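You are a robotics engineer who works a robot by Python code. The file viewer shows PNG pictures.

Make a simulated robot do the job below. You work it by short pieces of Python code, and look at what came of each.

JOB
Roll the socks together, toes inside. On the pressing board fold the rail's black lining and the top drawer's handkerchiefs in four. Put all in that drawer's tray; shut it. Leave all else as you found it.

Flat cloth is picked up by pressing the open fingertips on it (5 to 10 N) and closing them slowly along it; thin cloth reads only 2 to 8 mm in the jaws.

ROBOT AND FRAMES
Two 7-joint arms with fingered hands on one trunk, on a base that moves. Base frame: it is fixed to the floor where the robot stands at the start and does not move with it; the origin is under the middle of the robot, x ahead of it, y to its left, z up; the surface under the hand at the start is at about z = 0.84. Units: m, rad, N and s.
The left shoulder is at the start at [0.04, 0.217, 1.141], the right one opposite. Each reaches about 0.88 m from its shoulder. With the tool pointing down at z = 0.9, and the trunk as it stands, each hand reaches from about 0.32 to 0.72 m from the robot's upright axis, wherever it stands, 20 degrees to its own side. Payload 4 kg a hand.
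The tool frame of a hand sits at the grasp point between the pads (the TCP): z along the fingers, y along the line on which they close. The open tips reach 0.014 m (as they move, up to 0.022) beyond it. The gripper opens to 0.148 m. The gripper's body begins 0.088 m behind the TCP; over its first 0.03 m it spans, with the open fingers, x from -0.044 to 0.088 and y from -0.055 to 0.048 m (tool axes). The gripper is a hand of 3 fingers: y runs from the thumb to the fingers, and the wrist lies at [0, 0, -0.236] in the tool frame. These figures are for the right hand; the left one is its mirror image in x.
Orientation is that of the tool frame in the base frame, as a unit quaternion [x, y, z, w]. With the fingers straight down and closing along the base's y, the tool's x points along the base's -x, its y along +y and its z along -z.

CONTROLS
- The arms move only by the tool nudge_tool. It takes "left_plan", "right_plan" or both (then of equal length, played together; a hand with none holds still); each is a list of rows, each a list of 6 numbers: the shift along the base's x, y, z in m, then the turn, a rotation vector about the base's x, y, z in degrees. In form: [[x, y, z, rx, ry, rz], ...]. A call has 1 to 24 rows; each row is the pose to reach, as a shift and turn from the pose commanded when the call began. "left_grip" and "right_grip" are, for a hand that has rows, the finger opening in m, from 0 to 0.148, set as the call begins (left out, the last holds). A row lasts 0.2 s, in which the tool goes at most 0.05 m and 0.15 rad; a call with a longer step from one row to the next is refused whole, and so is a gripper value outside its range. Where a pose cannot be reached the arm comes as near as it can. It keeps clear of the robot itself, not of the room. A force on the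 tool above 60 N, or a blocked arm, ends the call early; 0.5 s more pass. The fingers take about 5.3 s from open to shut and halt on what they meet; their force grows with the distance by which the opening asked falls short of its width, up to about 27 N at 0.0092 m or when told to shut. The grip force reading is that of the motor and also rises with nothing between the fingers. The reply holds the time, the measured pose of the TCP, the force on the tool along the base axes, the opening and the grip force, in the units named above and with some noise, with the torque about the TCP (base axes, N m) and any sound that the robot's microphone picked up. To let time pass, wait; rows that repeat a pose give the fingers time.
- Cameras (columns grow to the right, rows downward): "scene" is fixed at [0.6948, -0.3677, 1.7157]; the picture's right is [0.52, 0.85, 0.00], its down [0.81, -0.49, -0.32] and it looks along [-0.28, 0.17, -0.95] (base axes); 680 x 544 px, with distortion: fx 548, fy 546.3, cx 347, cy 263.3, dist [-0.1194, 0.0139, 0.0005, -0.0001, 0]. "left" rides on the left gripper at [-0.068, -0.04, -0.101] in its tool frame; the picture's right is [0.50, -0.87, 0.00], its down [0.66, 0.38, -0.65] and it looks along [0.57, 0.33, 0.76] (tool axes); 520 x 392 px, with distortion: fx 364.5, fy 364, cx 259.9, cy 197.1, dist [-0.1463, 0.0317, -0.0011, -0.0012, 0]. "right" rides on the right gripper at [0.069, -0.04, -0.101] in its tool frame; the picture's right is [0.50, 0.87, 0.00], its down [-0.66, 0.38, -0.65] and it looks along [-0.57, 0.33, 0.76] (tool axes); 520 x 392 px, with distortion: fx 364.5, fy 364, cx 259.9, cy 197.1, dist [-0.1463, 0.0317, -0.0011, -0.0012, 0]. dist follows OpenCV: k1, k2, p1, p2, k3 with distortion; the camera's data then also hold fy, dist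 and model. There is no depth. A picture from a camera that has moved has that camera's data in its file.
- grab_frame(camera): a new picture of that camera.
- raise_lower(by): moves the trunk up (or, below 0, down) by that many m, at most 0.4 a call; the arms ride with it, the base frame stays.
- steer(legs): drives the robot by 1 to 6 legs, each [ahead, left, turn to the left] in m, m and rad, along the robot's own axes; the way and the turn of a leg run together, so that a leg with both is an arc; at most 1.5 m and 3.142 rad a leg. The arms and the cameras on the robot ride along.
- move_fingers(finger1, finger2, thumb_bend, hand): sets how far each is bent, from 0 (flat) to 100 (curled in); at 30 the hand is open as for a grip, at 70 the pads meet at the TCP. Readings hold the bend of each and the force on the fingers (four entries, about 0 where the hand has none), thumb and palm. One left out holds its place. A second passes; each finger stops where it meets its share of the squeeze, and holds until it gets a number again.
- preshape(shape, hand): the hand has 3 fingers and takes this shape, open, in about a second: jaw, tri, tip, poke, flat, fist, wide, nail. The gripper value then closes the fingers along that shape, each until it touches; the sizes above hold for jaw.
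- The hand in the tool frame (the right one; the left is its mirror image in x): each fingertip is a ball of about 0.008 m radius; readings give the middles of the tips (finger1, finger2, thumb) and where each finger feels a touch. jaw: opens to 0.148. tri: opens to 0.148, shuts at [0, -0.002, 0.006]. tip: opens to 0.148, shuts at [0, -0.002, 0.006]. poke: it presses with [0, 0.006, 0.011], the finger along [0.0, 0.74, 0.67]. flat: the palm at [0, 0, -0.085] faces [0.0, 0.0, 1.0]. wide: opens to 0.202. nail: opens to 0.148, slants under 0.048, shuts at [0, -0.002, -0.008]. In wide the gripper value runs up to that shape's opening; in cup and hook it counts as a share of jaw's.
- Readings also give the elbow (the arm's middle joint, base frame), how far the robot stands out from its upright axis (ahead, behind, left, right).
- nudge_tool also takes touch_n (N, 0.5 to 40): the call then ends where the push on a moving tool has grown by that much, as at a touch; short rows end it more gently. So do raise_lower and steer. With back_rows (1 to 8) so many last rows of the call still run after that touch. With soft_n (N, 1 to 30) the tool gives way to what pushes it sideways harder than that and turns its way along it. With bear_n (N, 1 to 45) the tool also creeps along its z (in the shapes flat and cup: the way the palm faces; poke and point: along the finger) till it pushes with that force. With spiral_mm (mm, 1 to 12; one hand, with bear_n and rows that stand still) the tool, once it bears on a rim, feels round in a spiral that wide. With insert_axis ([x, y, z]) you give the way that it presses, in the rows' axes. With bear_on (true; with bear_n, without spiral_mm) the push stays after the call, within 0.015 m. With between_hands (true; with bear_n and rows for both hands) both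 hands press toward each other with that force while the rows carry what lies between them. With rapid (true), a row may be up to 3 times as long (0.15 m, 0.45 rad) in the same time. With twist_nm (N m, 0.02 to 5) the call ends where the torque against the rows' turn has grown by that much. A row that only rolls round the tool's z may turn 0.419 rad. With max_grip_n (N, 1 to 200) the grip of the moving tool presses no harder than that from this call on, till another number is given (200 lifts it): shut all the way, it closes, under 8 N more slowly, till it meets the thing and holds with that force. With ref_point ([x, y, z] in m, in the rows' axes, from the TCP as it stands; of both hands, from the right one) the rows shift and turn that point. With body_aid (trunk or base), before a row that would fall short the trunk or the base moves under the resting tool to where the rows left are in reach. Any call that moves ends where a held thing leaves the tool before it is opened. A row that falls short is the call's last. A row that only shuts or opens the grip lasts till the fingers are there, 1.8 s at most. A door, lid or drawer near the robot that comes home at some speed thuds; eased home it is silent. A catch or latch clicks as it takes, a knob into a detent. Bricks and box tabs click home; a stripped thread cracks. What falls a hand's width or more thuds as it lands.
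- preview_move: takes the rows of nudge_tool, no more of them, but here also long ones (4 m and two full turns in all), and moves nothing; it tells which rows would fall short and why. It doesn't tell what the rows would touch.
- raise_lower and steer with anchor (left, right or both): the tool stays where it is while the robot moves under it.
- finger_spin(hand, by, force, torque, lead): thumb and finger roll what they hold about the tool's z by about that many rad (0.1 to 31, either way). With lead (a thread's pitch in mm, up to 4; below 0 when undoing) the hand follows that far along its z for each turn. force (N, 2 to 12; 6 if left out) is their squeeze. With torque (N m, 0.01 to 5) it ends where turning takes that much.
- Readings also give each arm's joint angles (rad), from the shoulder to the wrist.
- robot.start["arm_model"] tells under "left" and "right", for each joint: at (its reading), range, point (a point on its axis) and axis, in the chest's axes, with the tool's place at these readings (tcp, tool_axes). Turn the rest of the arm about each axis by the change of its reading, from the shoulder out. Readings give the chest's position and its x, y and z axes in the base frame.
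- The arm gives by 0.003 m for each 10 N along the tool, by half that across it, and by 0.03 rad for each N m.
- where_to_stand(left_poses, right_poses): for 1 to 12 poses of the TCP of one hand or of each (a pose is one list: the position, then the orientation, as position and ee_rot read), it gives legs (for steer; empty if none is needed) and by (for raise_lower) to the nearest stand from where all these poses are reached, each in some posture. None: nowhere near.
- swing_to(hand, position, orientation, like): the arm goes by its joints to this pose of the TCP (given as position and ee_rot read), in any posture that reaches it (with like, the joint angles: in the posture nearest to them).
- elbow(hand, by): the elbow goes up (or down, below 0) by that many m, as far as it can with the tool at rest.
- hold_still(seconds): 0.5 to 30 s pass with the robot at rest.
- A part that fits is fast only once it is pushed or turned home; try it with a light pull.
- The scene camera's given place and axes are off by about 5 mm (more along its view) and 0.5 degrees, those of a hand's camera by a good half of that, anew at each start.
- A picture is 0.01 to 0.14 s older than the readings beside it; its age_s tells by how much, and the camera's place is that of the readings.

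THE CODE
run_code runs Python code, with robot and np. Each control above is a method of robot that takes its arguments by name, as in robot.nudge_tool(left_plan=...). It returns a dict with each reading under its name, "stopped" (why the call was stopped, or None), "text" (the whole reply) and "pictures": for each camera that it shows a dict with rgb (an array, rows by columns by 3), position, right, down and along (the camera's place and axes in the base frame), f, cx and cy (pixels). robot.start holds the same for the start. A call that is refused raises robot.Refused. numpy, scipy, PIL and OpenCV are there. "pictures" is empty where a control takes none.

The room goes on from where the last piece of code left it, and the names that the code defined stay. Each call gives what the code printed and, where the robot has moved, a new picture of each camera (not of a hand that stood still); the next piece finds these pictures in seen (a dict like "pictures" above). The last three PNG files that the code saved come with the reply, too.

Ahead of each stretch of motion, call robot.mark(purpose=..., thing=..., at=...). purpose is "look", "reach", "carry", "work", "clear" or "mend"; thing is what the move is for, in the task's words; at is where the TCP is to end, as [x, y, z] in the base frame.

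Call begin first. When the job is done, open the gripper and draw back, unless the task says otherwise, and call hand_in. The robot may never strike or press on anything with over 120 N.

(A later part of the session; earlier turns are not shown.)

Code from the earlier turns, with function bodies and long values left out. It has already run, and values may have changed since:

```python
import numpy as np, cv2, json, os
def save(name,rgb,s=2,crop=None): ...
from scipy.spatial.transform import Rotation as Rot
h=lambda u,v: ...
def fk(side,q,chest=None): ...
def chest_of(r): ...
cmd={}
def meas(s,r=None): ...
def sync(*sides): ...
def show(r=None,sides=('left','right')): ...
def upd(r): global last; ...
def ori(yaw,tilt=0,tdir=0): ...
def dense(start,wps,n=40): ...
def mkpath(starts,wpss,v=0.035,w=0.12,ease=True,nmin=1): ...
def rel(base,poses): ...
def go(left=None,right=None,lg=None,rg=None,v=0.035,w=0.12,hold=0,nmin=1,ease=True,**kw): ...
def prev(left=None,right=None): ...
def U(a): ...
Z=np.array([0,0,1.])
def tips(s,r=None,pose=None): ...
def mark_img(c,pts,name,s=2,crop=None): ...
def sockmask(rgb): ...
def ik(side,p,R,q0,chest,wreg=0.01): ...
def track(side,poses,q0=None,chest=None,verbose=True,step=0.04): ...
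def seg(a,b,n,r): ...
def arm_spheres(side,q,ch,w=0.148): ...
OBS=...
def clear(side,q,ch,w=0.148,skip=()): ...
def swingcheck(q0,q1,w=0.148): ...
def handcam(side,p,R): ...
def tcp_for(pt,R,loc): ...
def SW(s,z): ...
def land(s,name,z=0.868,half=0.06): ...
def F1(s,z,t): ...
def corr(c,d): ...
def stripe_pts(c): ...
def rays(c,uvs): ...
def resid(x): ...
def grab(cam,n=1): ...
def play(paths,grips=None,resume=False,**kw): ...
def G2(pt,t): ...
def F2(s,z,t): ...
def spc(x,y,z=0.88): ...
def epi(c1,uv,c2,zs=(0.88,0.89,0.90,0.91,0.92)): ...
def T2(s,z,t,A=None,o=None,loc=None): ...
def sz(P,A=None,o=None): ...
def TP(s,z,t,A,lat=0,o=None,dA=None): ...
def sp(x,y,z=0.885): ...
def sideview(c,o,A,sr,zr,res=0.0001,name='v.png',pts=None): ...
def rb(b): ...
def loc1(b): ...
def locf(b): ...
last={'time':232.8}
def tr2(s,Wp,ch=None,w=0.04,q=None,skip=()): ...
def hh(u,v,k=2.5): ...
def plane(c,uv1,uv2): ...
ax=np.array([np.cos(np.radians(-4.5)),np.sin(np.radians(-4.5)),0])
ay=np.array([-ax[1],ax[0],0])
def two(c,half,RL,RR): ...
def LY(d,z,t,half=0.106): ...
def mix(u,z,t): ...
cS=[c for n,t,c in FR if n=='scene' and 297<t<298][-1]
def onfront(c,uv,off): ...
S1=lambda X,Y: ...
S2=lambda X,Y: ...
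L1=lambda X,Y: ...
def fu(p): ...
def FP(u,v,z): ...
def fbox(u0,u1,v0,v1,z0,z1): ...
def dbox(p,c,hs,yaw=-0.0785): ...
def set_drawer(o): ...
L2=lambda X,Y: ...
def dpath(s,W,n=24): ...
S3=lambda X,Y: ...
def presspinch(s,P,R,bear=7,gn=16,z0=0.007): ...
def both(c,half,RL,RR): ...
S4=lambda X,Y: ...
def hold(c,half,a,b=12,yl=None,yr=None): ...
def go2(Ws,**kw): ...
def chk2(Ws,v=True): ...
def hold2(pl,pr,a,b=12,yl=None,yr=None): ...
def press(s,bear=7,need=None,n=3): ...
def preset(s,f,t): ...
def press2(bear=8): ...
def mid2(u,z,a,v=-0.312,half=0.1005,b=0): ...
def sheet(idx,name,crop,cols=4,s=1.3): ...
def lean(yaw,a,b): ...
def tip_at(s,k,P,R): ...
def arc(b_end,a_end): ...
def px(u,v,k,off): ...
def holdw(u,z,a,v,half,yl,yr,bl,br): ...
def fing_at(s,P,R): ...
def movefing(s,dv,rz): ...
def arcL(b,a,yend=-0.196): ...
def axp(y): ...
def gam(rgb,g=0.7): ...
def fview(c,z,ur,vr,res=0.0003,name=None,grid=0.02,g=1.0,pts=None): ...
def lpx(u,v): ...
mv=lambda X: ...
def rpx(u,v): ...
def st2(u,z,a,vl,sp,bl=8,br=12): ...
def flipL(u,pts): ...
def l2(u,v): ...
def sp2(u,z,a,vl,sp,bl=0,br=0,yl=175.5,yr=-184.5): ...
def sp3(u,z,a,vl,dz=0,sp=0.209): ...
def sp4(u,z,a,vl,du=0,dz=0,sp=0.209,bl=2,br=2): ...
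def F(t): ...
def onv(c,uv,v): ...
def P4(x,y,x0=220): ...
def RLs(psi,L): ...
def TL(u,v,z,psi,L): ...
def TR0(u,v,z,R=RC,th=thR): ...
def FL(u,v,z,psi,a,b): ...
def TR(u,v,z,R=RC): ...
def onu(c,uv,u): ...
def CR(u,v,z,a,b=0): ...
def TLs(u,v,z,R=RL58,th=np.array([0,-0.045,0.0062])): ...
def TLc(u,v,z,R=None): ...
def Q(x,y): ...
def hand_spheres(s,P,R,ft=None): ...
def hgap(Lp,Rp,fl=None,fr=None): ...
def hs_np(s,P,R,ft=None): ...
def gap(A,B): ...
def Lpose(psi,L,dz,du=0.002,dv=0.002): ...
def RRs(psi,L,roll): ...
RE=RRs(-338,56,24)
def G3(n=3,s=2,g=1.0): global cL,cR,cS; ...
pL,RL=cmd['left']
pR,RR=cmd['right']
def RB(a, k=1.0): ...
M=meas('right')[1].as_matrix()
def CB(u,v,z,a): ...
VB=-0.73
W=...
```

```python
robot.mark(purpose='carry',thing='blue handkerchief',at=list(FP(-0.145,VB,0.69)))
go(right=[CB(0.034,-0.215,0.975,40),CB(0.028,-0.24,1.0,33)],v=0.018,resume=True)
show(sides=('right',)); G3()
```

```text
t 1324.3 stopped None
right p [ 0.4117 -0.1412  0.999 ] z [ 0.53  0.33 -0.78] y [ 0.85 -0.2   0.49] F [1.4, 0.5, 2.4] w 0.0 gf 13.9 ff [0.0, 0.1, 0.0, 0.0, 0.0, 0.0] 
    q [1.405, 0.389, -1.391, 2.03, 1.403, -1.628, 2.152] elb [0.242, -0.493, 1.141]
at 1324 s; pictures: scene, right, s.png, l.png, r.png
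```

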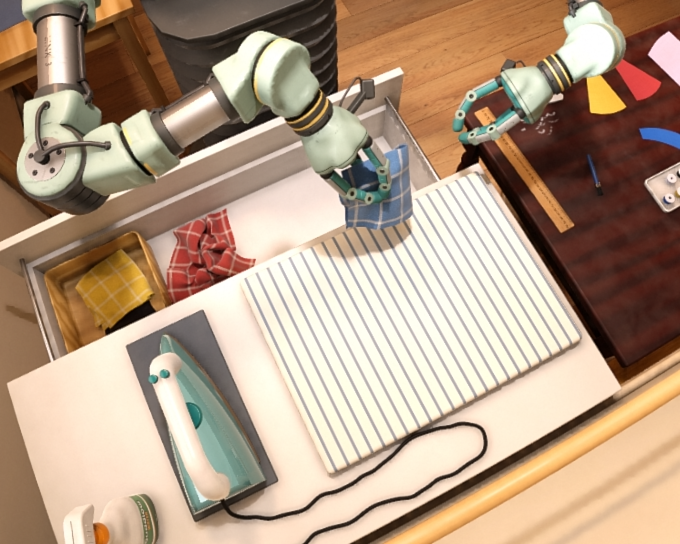

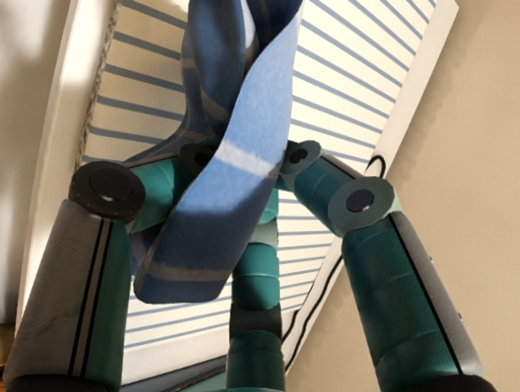

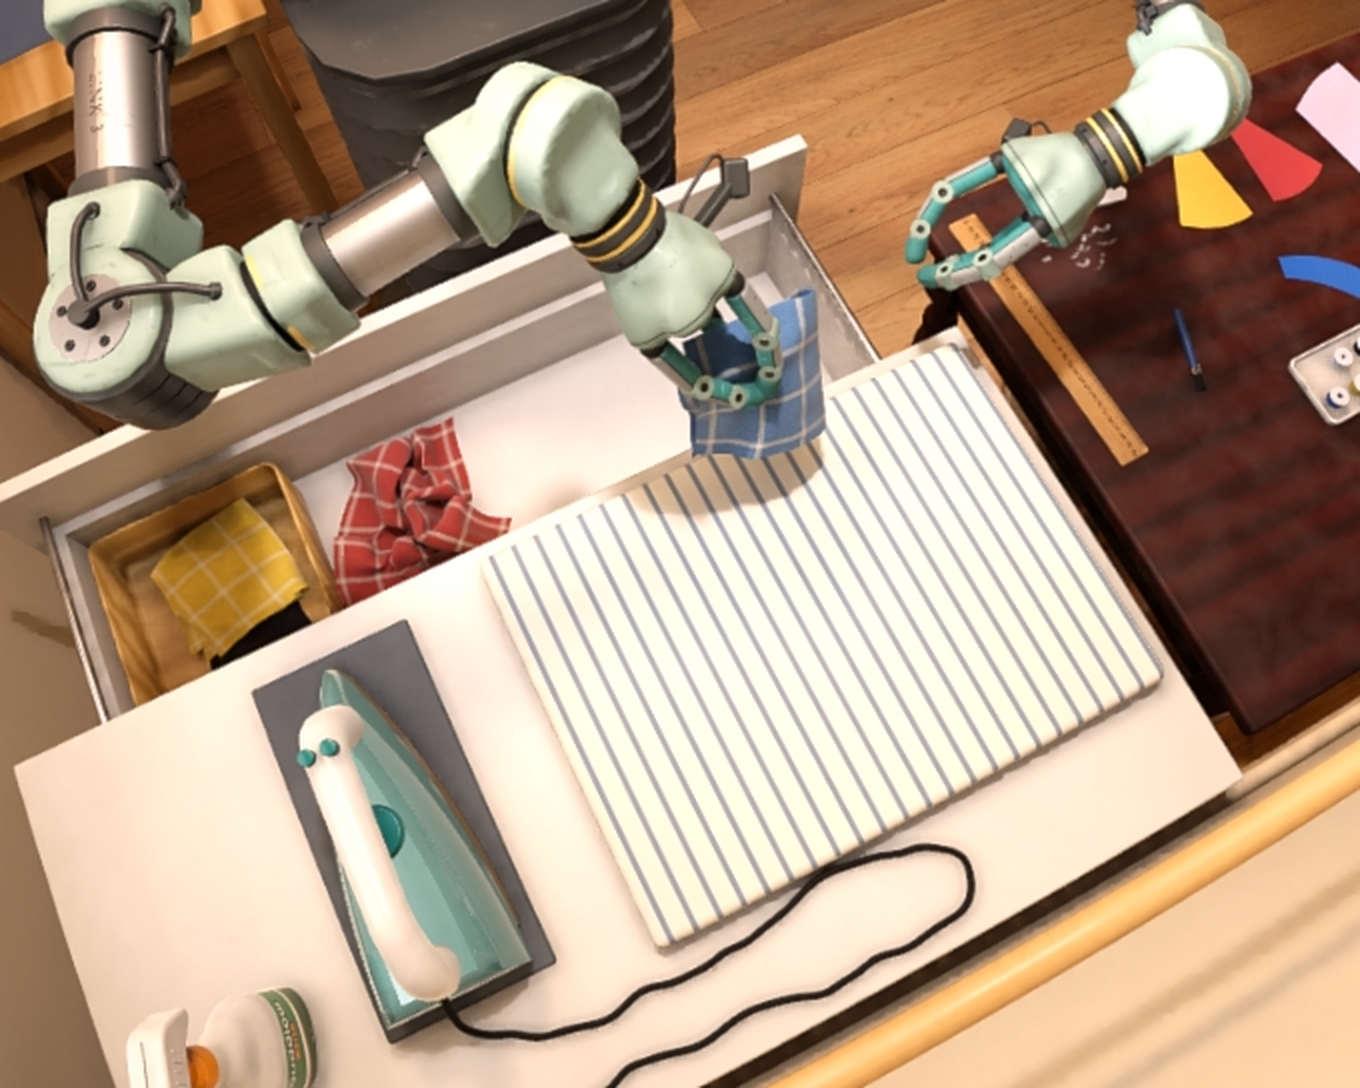

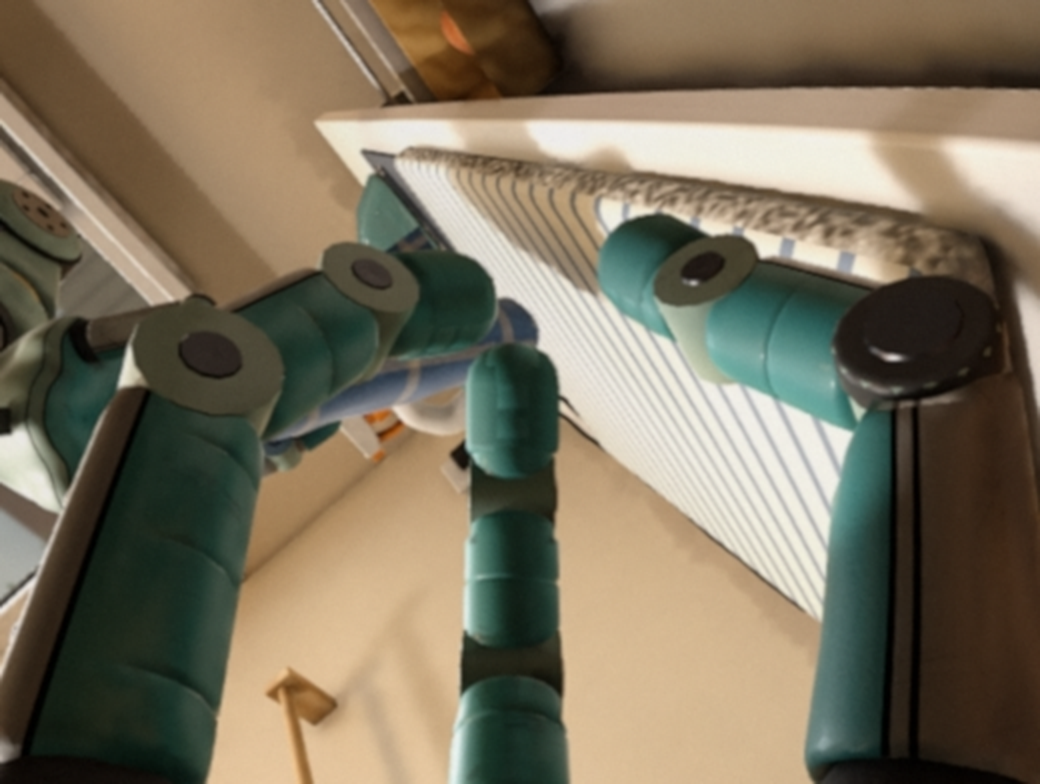

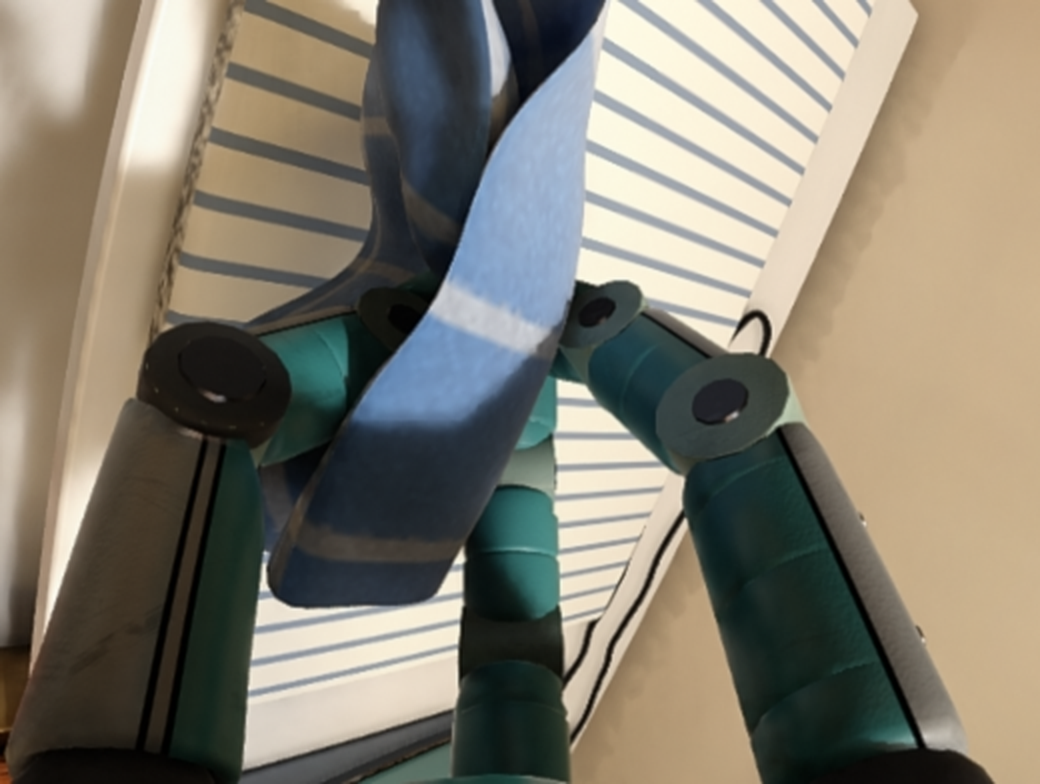

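```python
VB=-0.738
W=[CB(0.0,-0.32,1.008,29),CB(-0.07,-0.50,1.0,23),CB(-0.108,-0.69,0.94,19),CB(-0.098,VB,0.86,20),CB(-0.078,VB,0.80,23),CB(-0.074,VB,0.78,24)]
tr2('right',W,w=0)
go(right=W,v=0.028,resume=True)
show(sides=('right',)); G3()
save('s.png',gam(cS['rgb'],0.8),4,(0,130,260,400))
```

```text
[ 0.38 -0.22  1.01] err 0.000 0.0 q [ 1.42  0.63 -1.35  2.18  1.55 -1.59  2.06] elb [ 0.2  -0.57  1.15] wr [ 0.26 -0.3   1.2 ]
       [('board', 0.131), ('top', 0.15), ('iron', 0.215)]
[ 0.29 -0.39  1.  ] err 0.000 0.0 q [ 1.33  1.21 -1.24  2.34  1.8  -1.4   1.6 ] elb [ 0.03 -0.69  1.17] wr [ 0.2  -0.47  1.2 ]
       [('wall', 0.116), ('iron', 0.133), ('board', 0.148)]
[ 0.24 -0.58  0.94] err 0.000 0.0 q [ 1.15  1.62 -1.32  2.01  2.1  -1.14  0.68] elb [-0.11 -0.72  1.2 ] wr [ 0.16 -0.66  1.15]
       [('wall', 0.082), ('top', 0.129), ('iron', 0.137)]
[ 0.25 -0.63  0.86] err 0.000 0.0 q [ 1.03  1.56 -1.45  1.77  2.14 -0.91  0.3 ] elb [-0.09 -0.72  1.18] wr [ 0.16 -0.71  1.07]
       [('wall', 0.084), ('top', 0.084), ('panel', 0.119)]
[ 0.27 -0.63  0.8 ] err 0.000 0.0 q [ 0.93  1.45 -1.5   1.64  2.14 -0.7   0.11] elb [-0.06 -0.71  1.15] wr [ 0.17 -0.71  1.  ]
       [('top', 0.059), ('dright', 0.073), ('wall', 0.089)]
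[ 0.27 -0.63  0.78] err 0.000 0.0 q [ 0.89  1.42 -1.5   1.6   2.16 -0.64  0.02] elb [-0.05 -0.71  1.14] wr [ 0.17 -0.71  0.98]
       [('top', 0.056), ('dright', 0.059), ('wall', 0.092)]
t 1331.5 stopped None
right p [ 0.2707 -0.6303  0.779 ] z [ 0.41  0.34 -0.85] y [ 0.91 -0.22  0.36] F [0.8, -0.5, 2.4] w 0.0 gf 14.4 ff [0.1, 0.0, 0.0, 0.0, 0.0, 0.0] 
    q [0.85, 1.428, -1.464, 1.625, 2.121, -0.625, 0.063] elb [-0.058, -0.715, 1.141]
at 1332 s; pictures: scene, right, l.png, r.png, s.png
```

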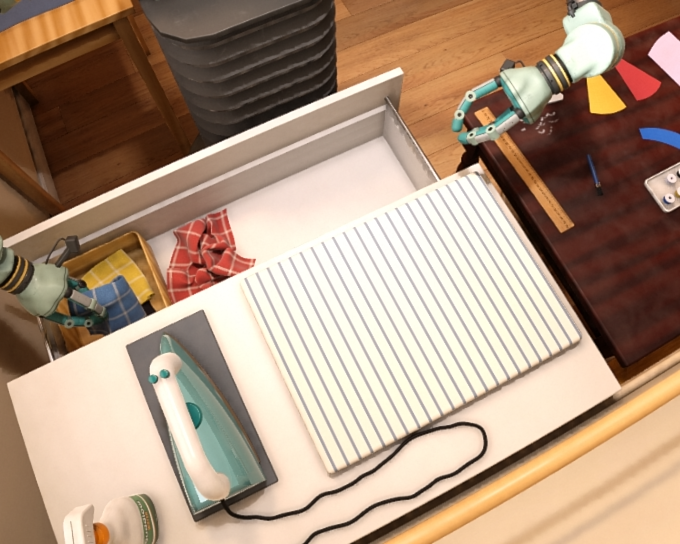

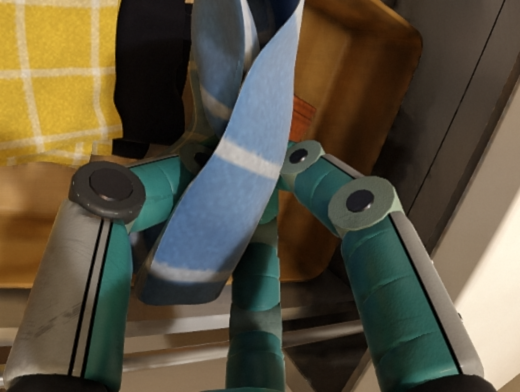

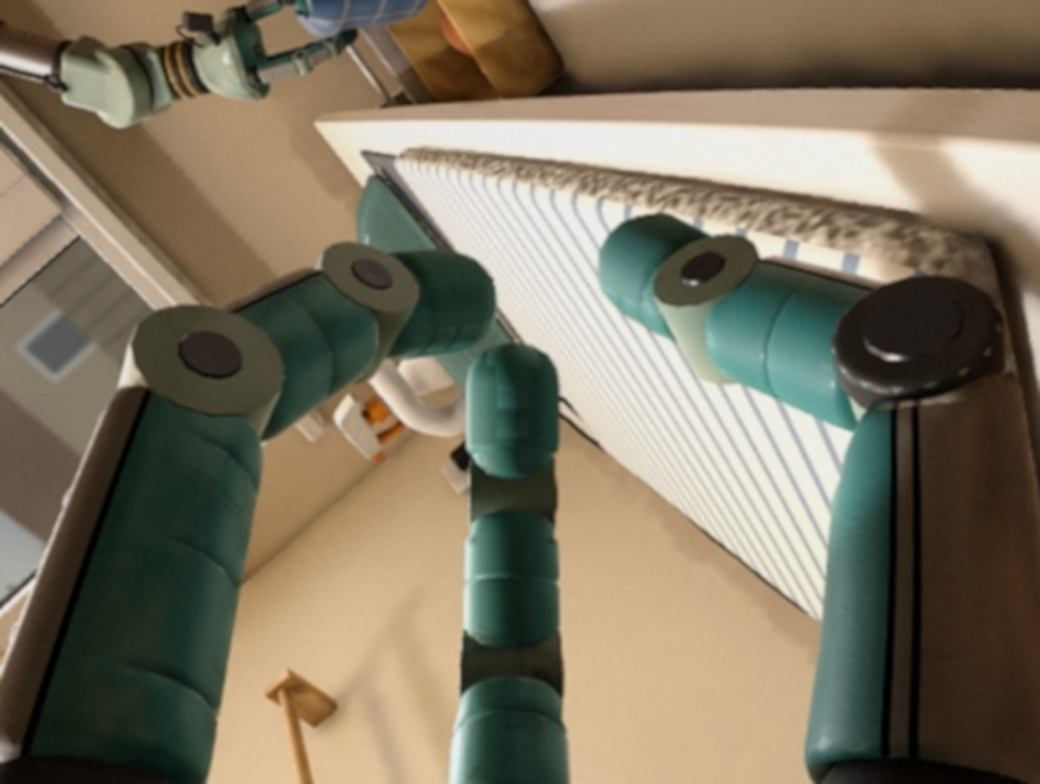

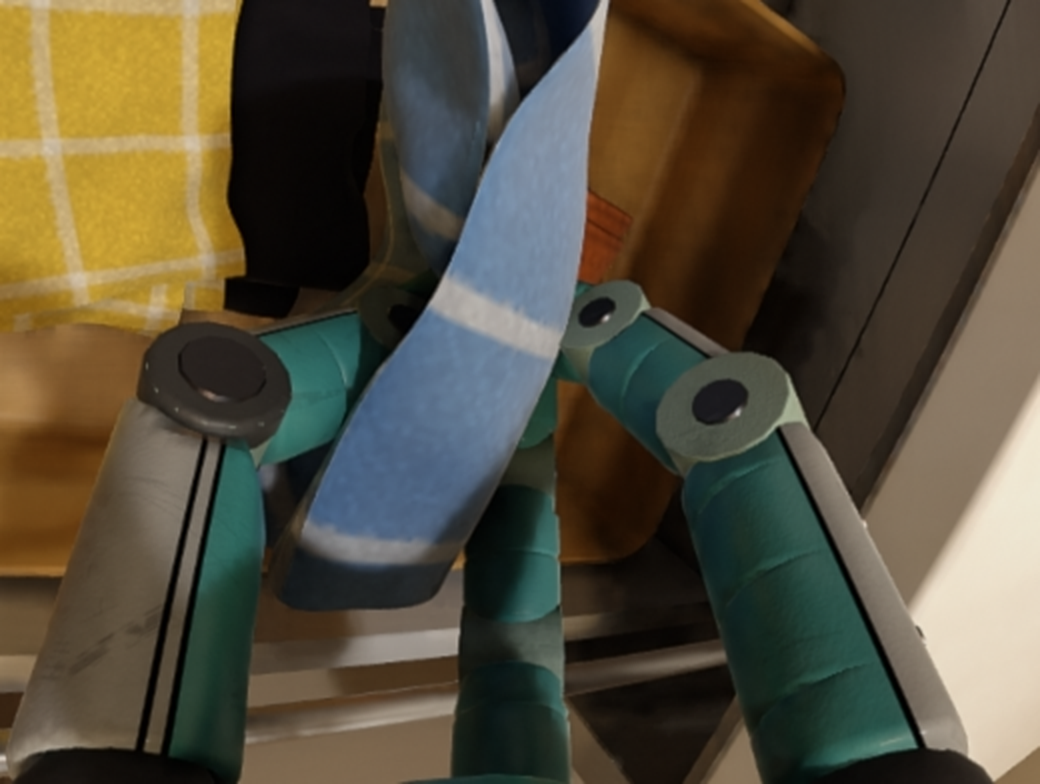

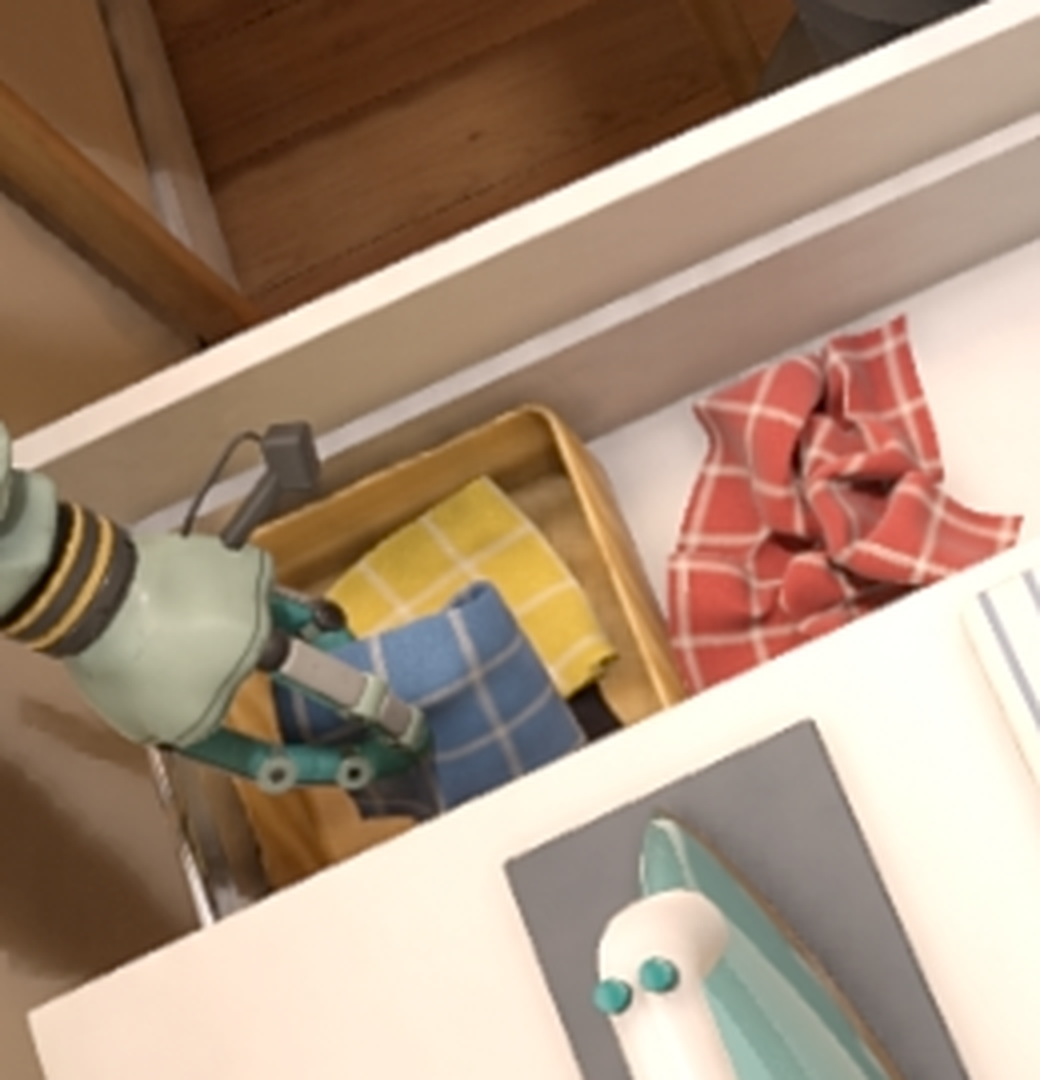

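```python
W=[CB(-0.072,VB,0.75,25),CB(-0.08,VB,0.728,25),CB(-0.105,VB,0.71,22),CB(-0.128,VB,0.697,18)]
tr2('right',W+[CB(-0.15,VB,0.684,14)],w=0.03)
go(right=W,v=0.012,resume=True)
show(sides=('right',)); G3()
save('s.png',gam(cS['rgb'],0.8),4,(0,130,260,400))
```

```text
[ 0.27 -0.63  0.75] err 0.000 0.0 q [ 0.78  1.36 -1.45  1.54  2.19 -0.57 -0.07] elb [-0.05 -0.71  1.12] wr [ 0.17 -0.71  0.95]
       [('dright', 0.041), ('top', 0.054), ('trayR', 0.063)]
[ 0.26 -0.63  0.73] err 0.000 0.0 q [ 0.72  1.34 -1.45  1.5   2.23 -0.53 -0.16] elb [-0.04 -0.71  1.11] wr [ 0.17 -0.71  0.93]
       [('dright', 0.04), ('trayR', 0.045), ('panel', 0.059)]
[ 0.24 -0.63  0.71] err 0.000 0.0 q [ 0.69  1.34 -1.47  1.51  2.23 -0.52 -0.16] elb [-0.05 -0.71  1.11] wr [ 0.15 -0.71  0.91]
       [('dright', 0.031), ('trayR', 0.033), ('panel', 0.04)]
[ 0.22 -0.63  0.7 ] err 0.000 0.0 q [ 0.68  1.34 -1.5   1.51  2.22 -0.55 -0.11] elb [-0.05 -0.71  1.11] wr [ 0.14 -0.71  0.91]
       [('dright', 0.023), ('trayR', 0.027), ('panel', 0.028)]
[ 0.19 -0.62  0.68] err 0.000 0.0 q [ 0.68  1.34 -1.53  1.5   2.21 -0.59 -0.07] elb [-0.05 -0.71  1.11] wr [ 0.13 -0.71  0.9 ]
       [('dright', 0.016), ('panel', 0.017), ('trayF', 0.018)]
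t 1334.5 stopped None
right p [ 0.2171 -0.6258  0.696 ] z [ 0.32  0.34 -0.88] y [ 0.94 -0.22  0.26] F [0.4, -1.4, 2.4] w 0.0 gf 13.7 ff [0.1, 0.0, 0.0, 0.0, 0.0, 0.1] 
    q [0.733, 1.354, -1.569, 1.531, 2.211, -0.515, -0.115] elb [-0.049, -0.709, 1.113]
at 1334 s; pictures: scene, right, l.png, r.png, s.png
```

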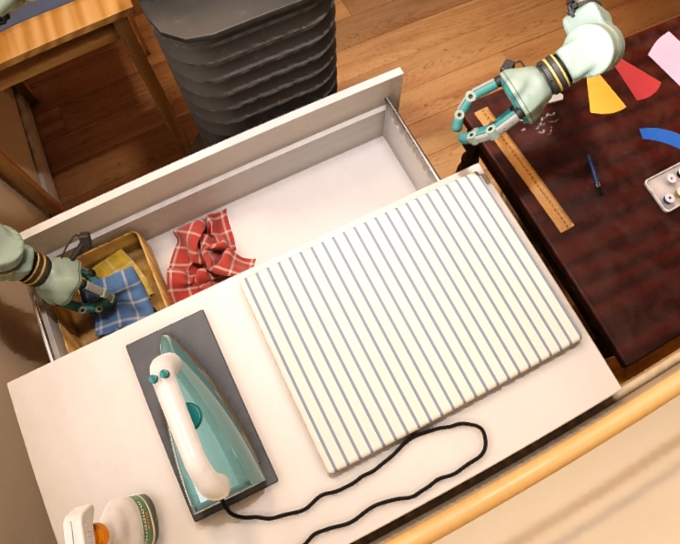

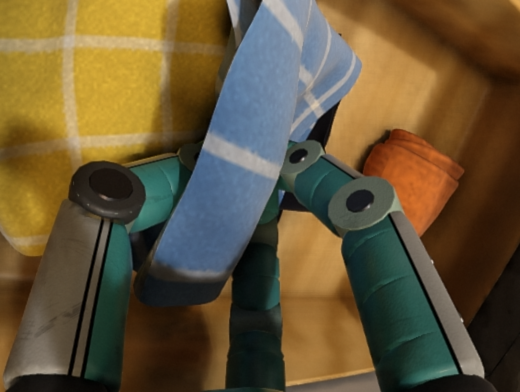

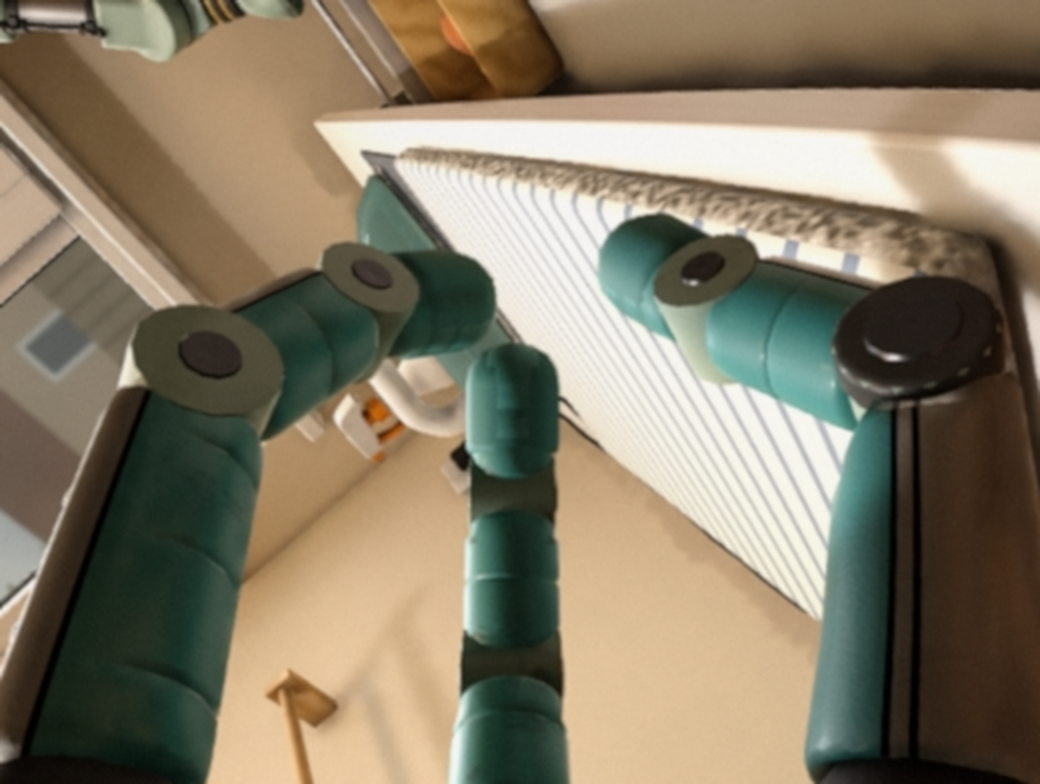

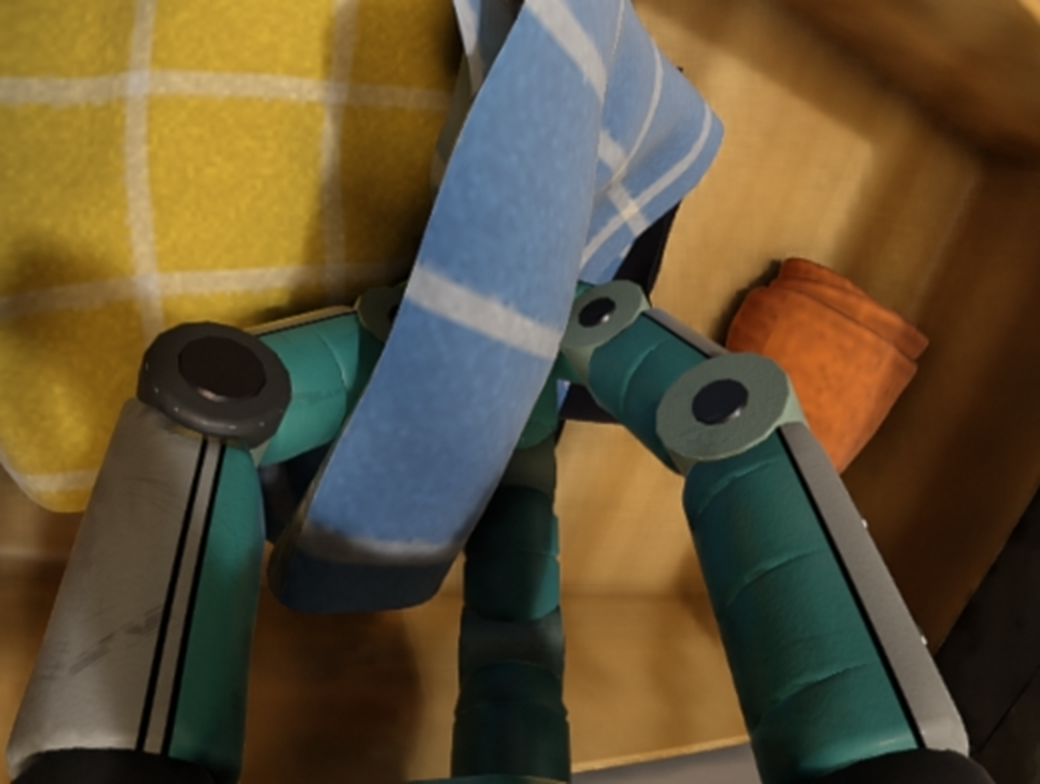

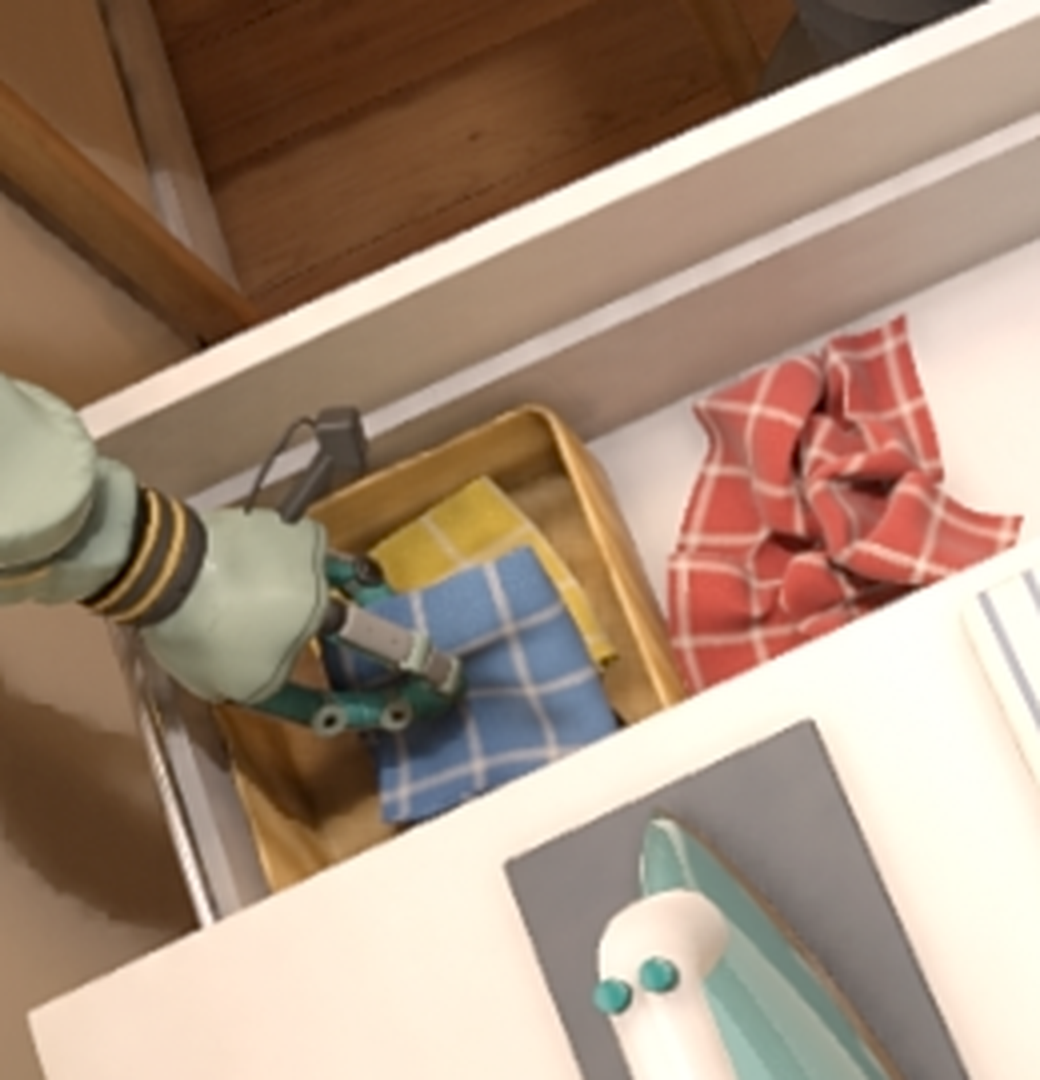

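```python
W=[CB(-0.14,VB,0.686,16),CB(-0.148,VB,0.677,13)]
W2=[CB(-0.162,VB+0.002,0.681,8),CB(-0.176,VB+0.004,0.69,2)]
tr2('right',W+W2,w=0.035)
go(right=W,v=0.01,resume=True)
robot.mark(purpose='clear',thing='blue handkerchief',at=list(FP(-0.15,-0.69,0.83)))
go(right=[cmd['right']],rg=0.035,hold=2,resume=True)
show(sides=('right',)); print([fu(t) for t in tips('right')]); G3()
save('s.png',gam(cS['rgb'],0.8),4,(0,130,260,400))
```

```text
[ 0.2  -0.62  0.69] err 0.000 0.0 q [ 0.72  1.33 -1.57  1.49  2.25 -0.55 -0.13] elb [-0.05 -0.71  1.11] wr [ 0.14 -0.71  0.9 ]
       [('dright', 0.017), ('panel', 0.019), ('trayR', 0.025)]
[ 0.2  -0.62  0.68] err 0.000 0.0 q [ 0.73  1.32 -1.59  1.47  2.24 -0.6  -0.09] elb [-0.04 -0.7   1.1 ] wr [ 0.14 -0.71  0.89]
       [('dright', 0.013), ('panel', 0.016), ('trayF', 0.019)]
[ 0.18 -0.62  0.68] err 0.000 0.0 q [ 0.77  1.32 -1.62  1.48  2.21 -0.7   0.04] elb [-0.04 -0.71  1.11] wr [ 0.15 -0.71  0.9 ]
       [('trayF', 0.008), ('dright', 0.018), ('panel', 0.025)]
[ 0.17 -0.62  0.69] err 0.000 0.0 q [ 0.83  1.33 -1.65  1.5   2.19 -0.83  0.18] elb [-0.04 -0.71  1.11] wr [ 0.15 -0.7   0.91]
       [('trayF', 0.007), ('dfront', 0.015), ('dright', 0.026)]
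t 1337.2 stopped None
right p [ 0.1968 -0.6242  0.6766] z [ 0.24  0.35 -0.9 ] y [ 0.96 -0.22  0.17] F [-0.3, -0.8, 3.0] w 0.0364 gf 0.0 ff [0.0, 0.0, 0.1, 0.0, 0.0, 0.0] 
    q [0.719, 1.328, -1.587, 1.487, 2.229, -0.579, -0.079] elb [-0.044, -0.706, 1.105]
[array([-0.1321, -0.7177,  0.6816]), array([-0.1362, -0.7578,  0.665 ]), array([-0.1723, -0.7326,  0.6668])]
at 1337 s; pictures: scene, right, l.png, r.png, s.png
```

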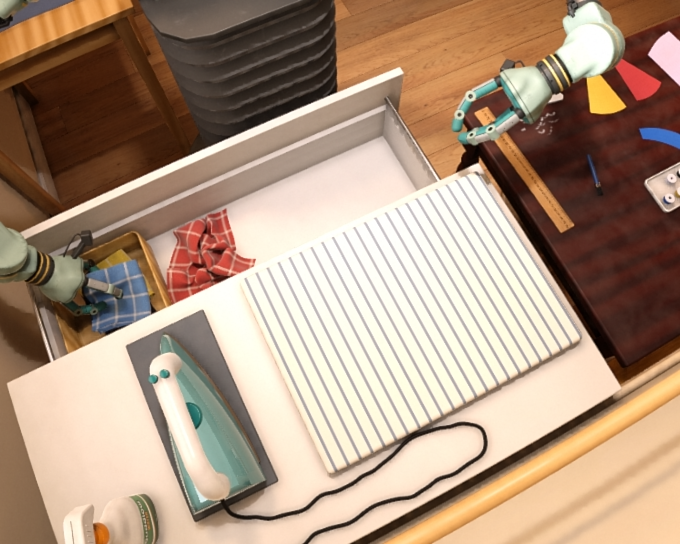

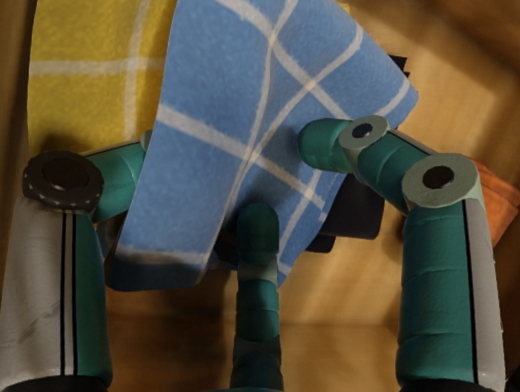

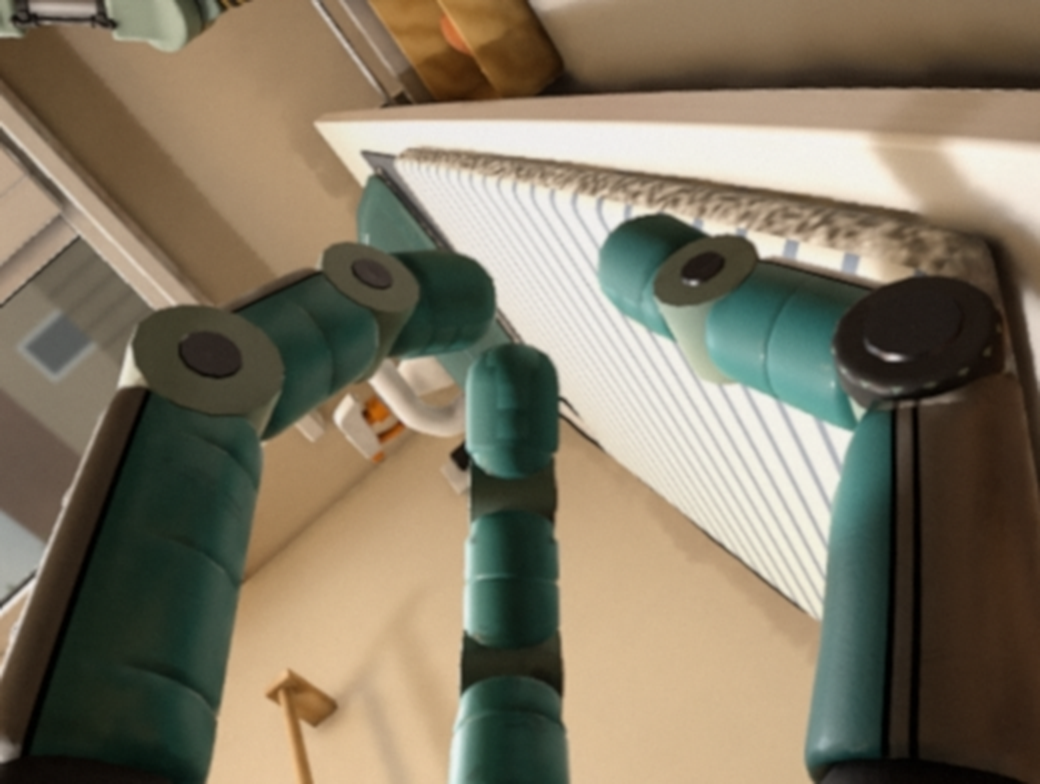

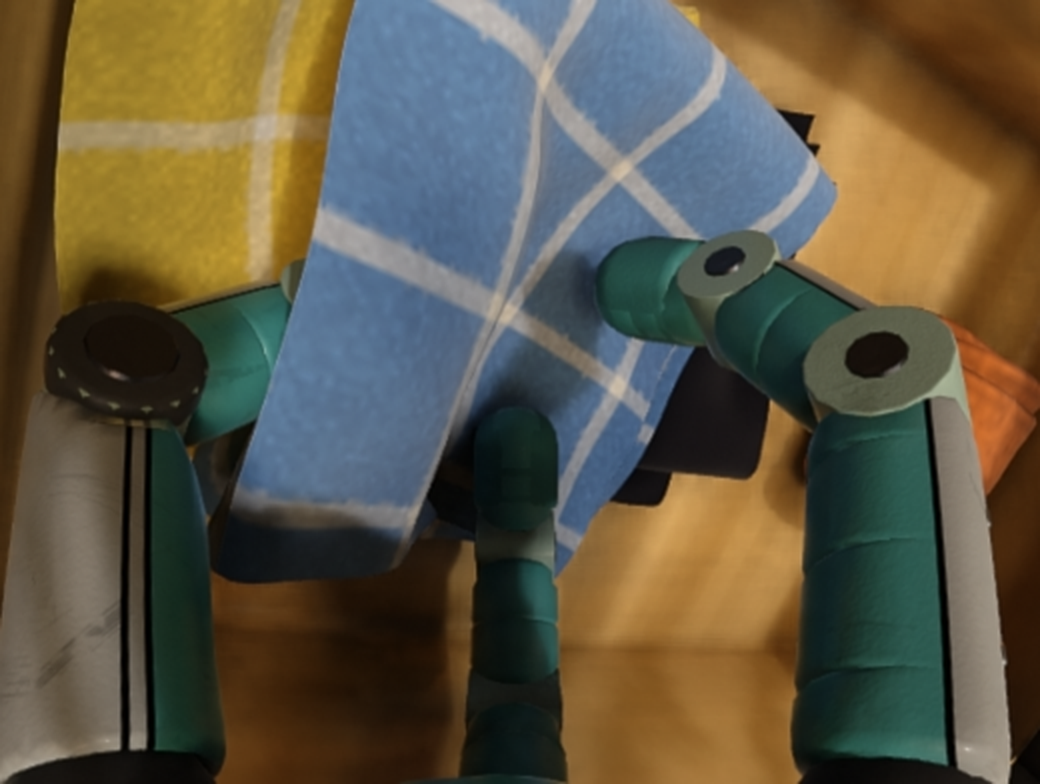

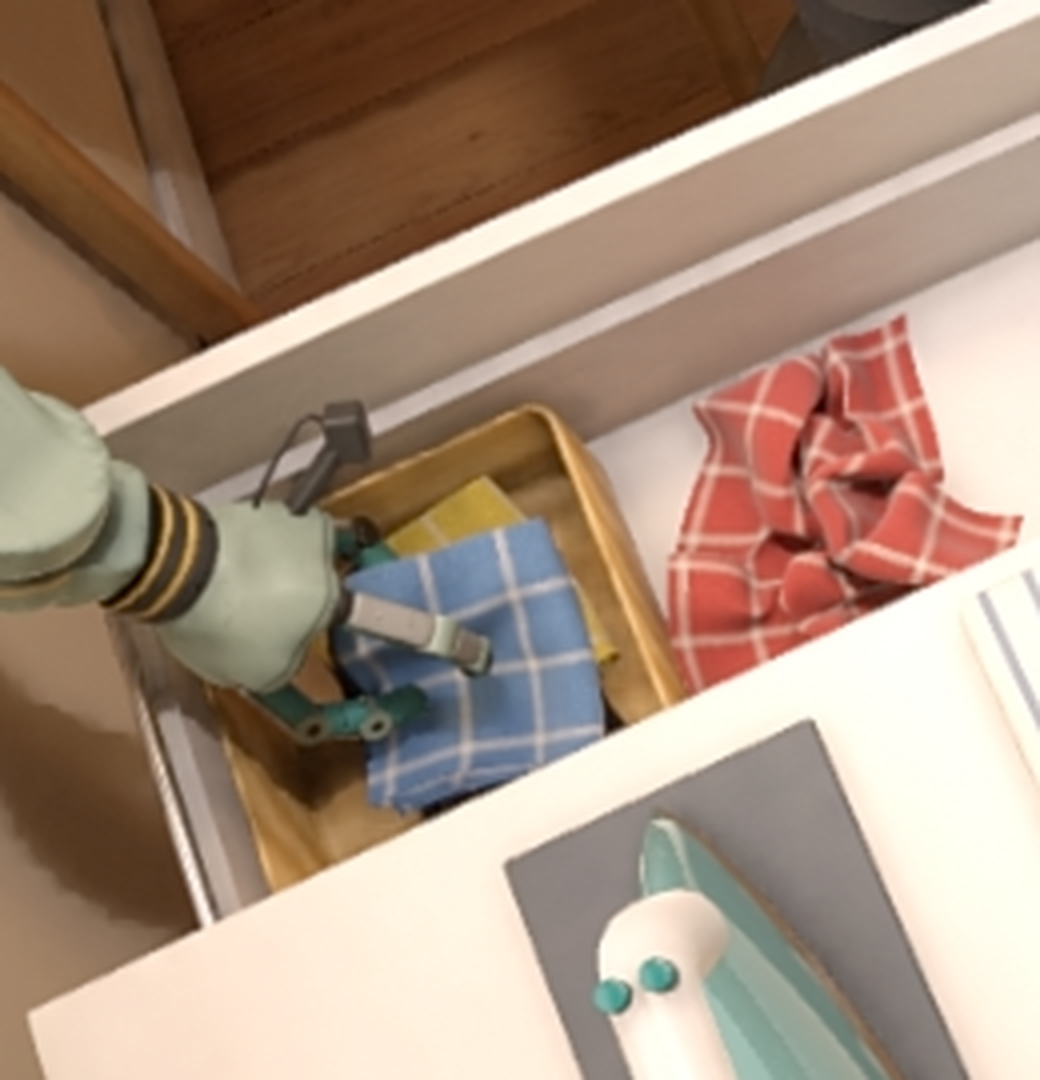

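```python
R0=cmd['right'][1]
best=min(((R0*lean(y,a,b).inv()).magnitude(),y,a,b) for y in range(-385,-355,2) for a in range(8,20,1) for b in range(-26,-16,1)); print(best)
def LB(u,v,z,y,a,b): return (FP(u,v,z),lean(y,a,b))
y0=best[1]
W2=[LB(-0.162,VB+0.001,0.680,y0,6,-19),LB(-0.177,VB+0.002,0.683,y0+2,-3,-15),LB(-0.188,VB+0.003,0.69,y0+4,-11,-11),LB(-0.193,VB+0.004,0.712,y0+4,-13,-8),LB(-0.192,VB+0.008,0.745,y0+4,-11,-5)]
tr2('right',W2,w=0.035)
for w in W2: print([fu(t) for t in tips('right',pose=w)])
prev(right=W2)
print({k:OBS[k] for k in ('trayF','dfront','panel')})
```

```text
(0.013194703584043763, -371, 12, -22)
[ 0.18 -0.62  0.68] err 0.000 0.0 q [ 0.81  1.32 -1.65  1.51  2.08 -0.72  0.18] elb [-0.04 -0.7   1.11] wr [ 0.15 -0.7   0.9 ]
       [('trayF', 0.008), ('dright', 0.023), ('dfront', 0.026)]
[ 0.17 -0.62  0.68] err 0.000 0.0 q [ 0.9   1.29 -1.7   1.53  1.99 -0.93  0.4 ] elb [-0.02 -0.7   1.11] wr [ 0.18 -0.68  0.91]
       [('trayF', 0.005), ('dfront', 0.016), ('panel', 0.028)]
[ 0.16 -0.62  0.69] err 0.000 0.0 q [ 0.97  1.24 -1.74  1.53  1.98 -1.13  0.54] elb [-0.   -0.7   1.11] wr [ 0.2  -0.67  0.92]
       [('trayF', 0.01), ('dfront', 0.012), ('panel', 0.023)]
[ 0.15 -0.62  0.71] err 0.000 0.0 q [ 1.04  1.27 -1.75  1.62  1.94 -1.24  0.68] elb [-0.01 -0.7   1.12] wr [ 0.2  -0.65  0.94]
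       [('trayF', 0.006), ('panel', 0.019), ('dfront', 0.023)]
[ 0.15 -0.61  0.74] err 0.000 0.0 q [ 1.1   1.33 -1.74  1.76  1.86 -1.31  0.84] elb [-0.02 -0.71  1.14] wr [ 0.2  -0.64  0.98]
       [('panel', 0.019), ('dfront', 0.028), ('trayF', 0.031)]
[array([-0.1462, -0.7163,  0.6821]), array([-0.1516, -0.7572,  0.6682]), array([-0.1876, -0.7323,  0.6729])]
[array([-0.1624, -0.7144,  0.6814]), array([-0.1672, -0.7565,  0.6712]), array([-0.2036, -0.7331,  0.6794])]
[array([-0.175 , -0.7129,  0.6851]), array([-0.1786, -0.7557,  0.6783]), array([-0.215 , -0.7337,  0.6898])]
[array([-0.1803, -0.7121,  0.7056]), array([-0.1839, -0.7552,  0.701 ]), array([-0.22  , -0.7329,  0.7126])]
[array([-0.1792, -0.7084,  0.7379]), array([-0.1824, -0.7517,  0.7355]), array([-0.219 , -0.729 ,  0.7446])]
every row is in reach
right fingertips at the last pose, as now bent (base frame): [[0.168, -0.592, 0.737], [0.163, -0.635, 0.734], [0.127, -0.609, 0.743]]
{'trayF': ([np.float64(0.10818084518887444), np.float64(-0.6126440586057501), np.float64(0.667)], [0.0040000000000000036, 0.10149999999999998, 0.03999999999999998]), 'dfront': ([np.float64(0.110446422605192), np.float64(-0.328947271244718), np.float64(0.669)], [0.006000000000000005, 0.40449999999999997, 0.059]), 'panel': ([np.float64(0.09599112126606169), np.float64(-0.3278096143566642), np.float64(0.7044999999999999)], [0.00849999999999998, 0.4345, 0.10949999999999999])}
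at 1337 s; pictures: scene
```

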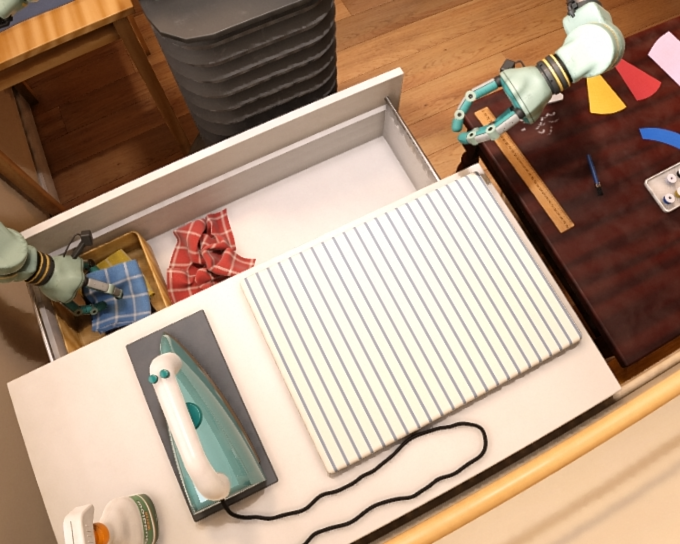

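```python
W2=[LB(-0.161,VB+0.001,0.680,y0,5,-19),LB(-0.175,VB+0.002,0.682,y0+2,-4,-15),LB(-0.187,VB+0.003,0.688,y0+4,-12,-11)]
go(right=W2,v=0.008,w=0.07,resume=True)
show(sides=('right',)); print([fu(t) for t in tips('right')]); G3()
save('s.png',gam(cS['rgb'],0.8),4,(0,130,260,400))
```

```text
t 1339.3 stopped None
right p [ 0.1587 -0.6181  0.6874] z [-0.19  0.2  -0.96] y [ 0.97 -0.1  -0.21] F [-0.6, -1.3, -0.1] w 0.0364 gf 0.0 ff [0.0, 0.0, 0.0, 0.0, 0.1, 0.0] 
    q [0.976, 1.241, -1.74, 1.531, 1.977, -1.145, 0.553] elb [-0.002, -0.698, 1.107]
[array([-0.1732, -0.7129,  0.6823]), array([-0.177 , -0.7557,  0.6756]), array([-0.212 , -0.733 ,  0.6863])]
at 1339 s; pictures: scene, right, l.png, r.png, s.png
```

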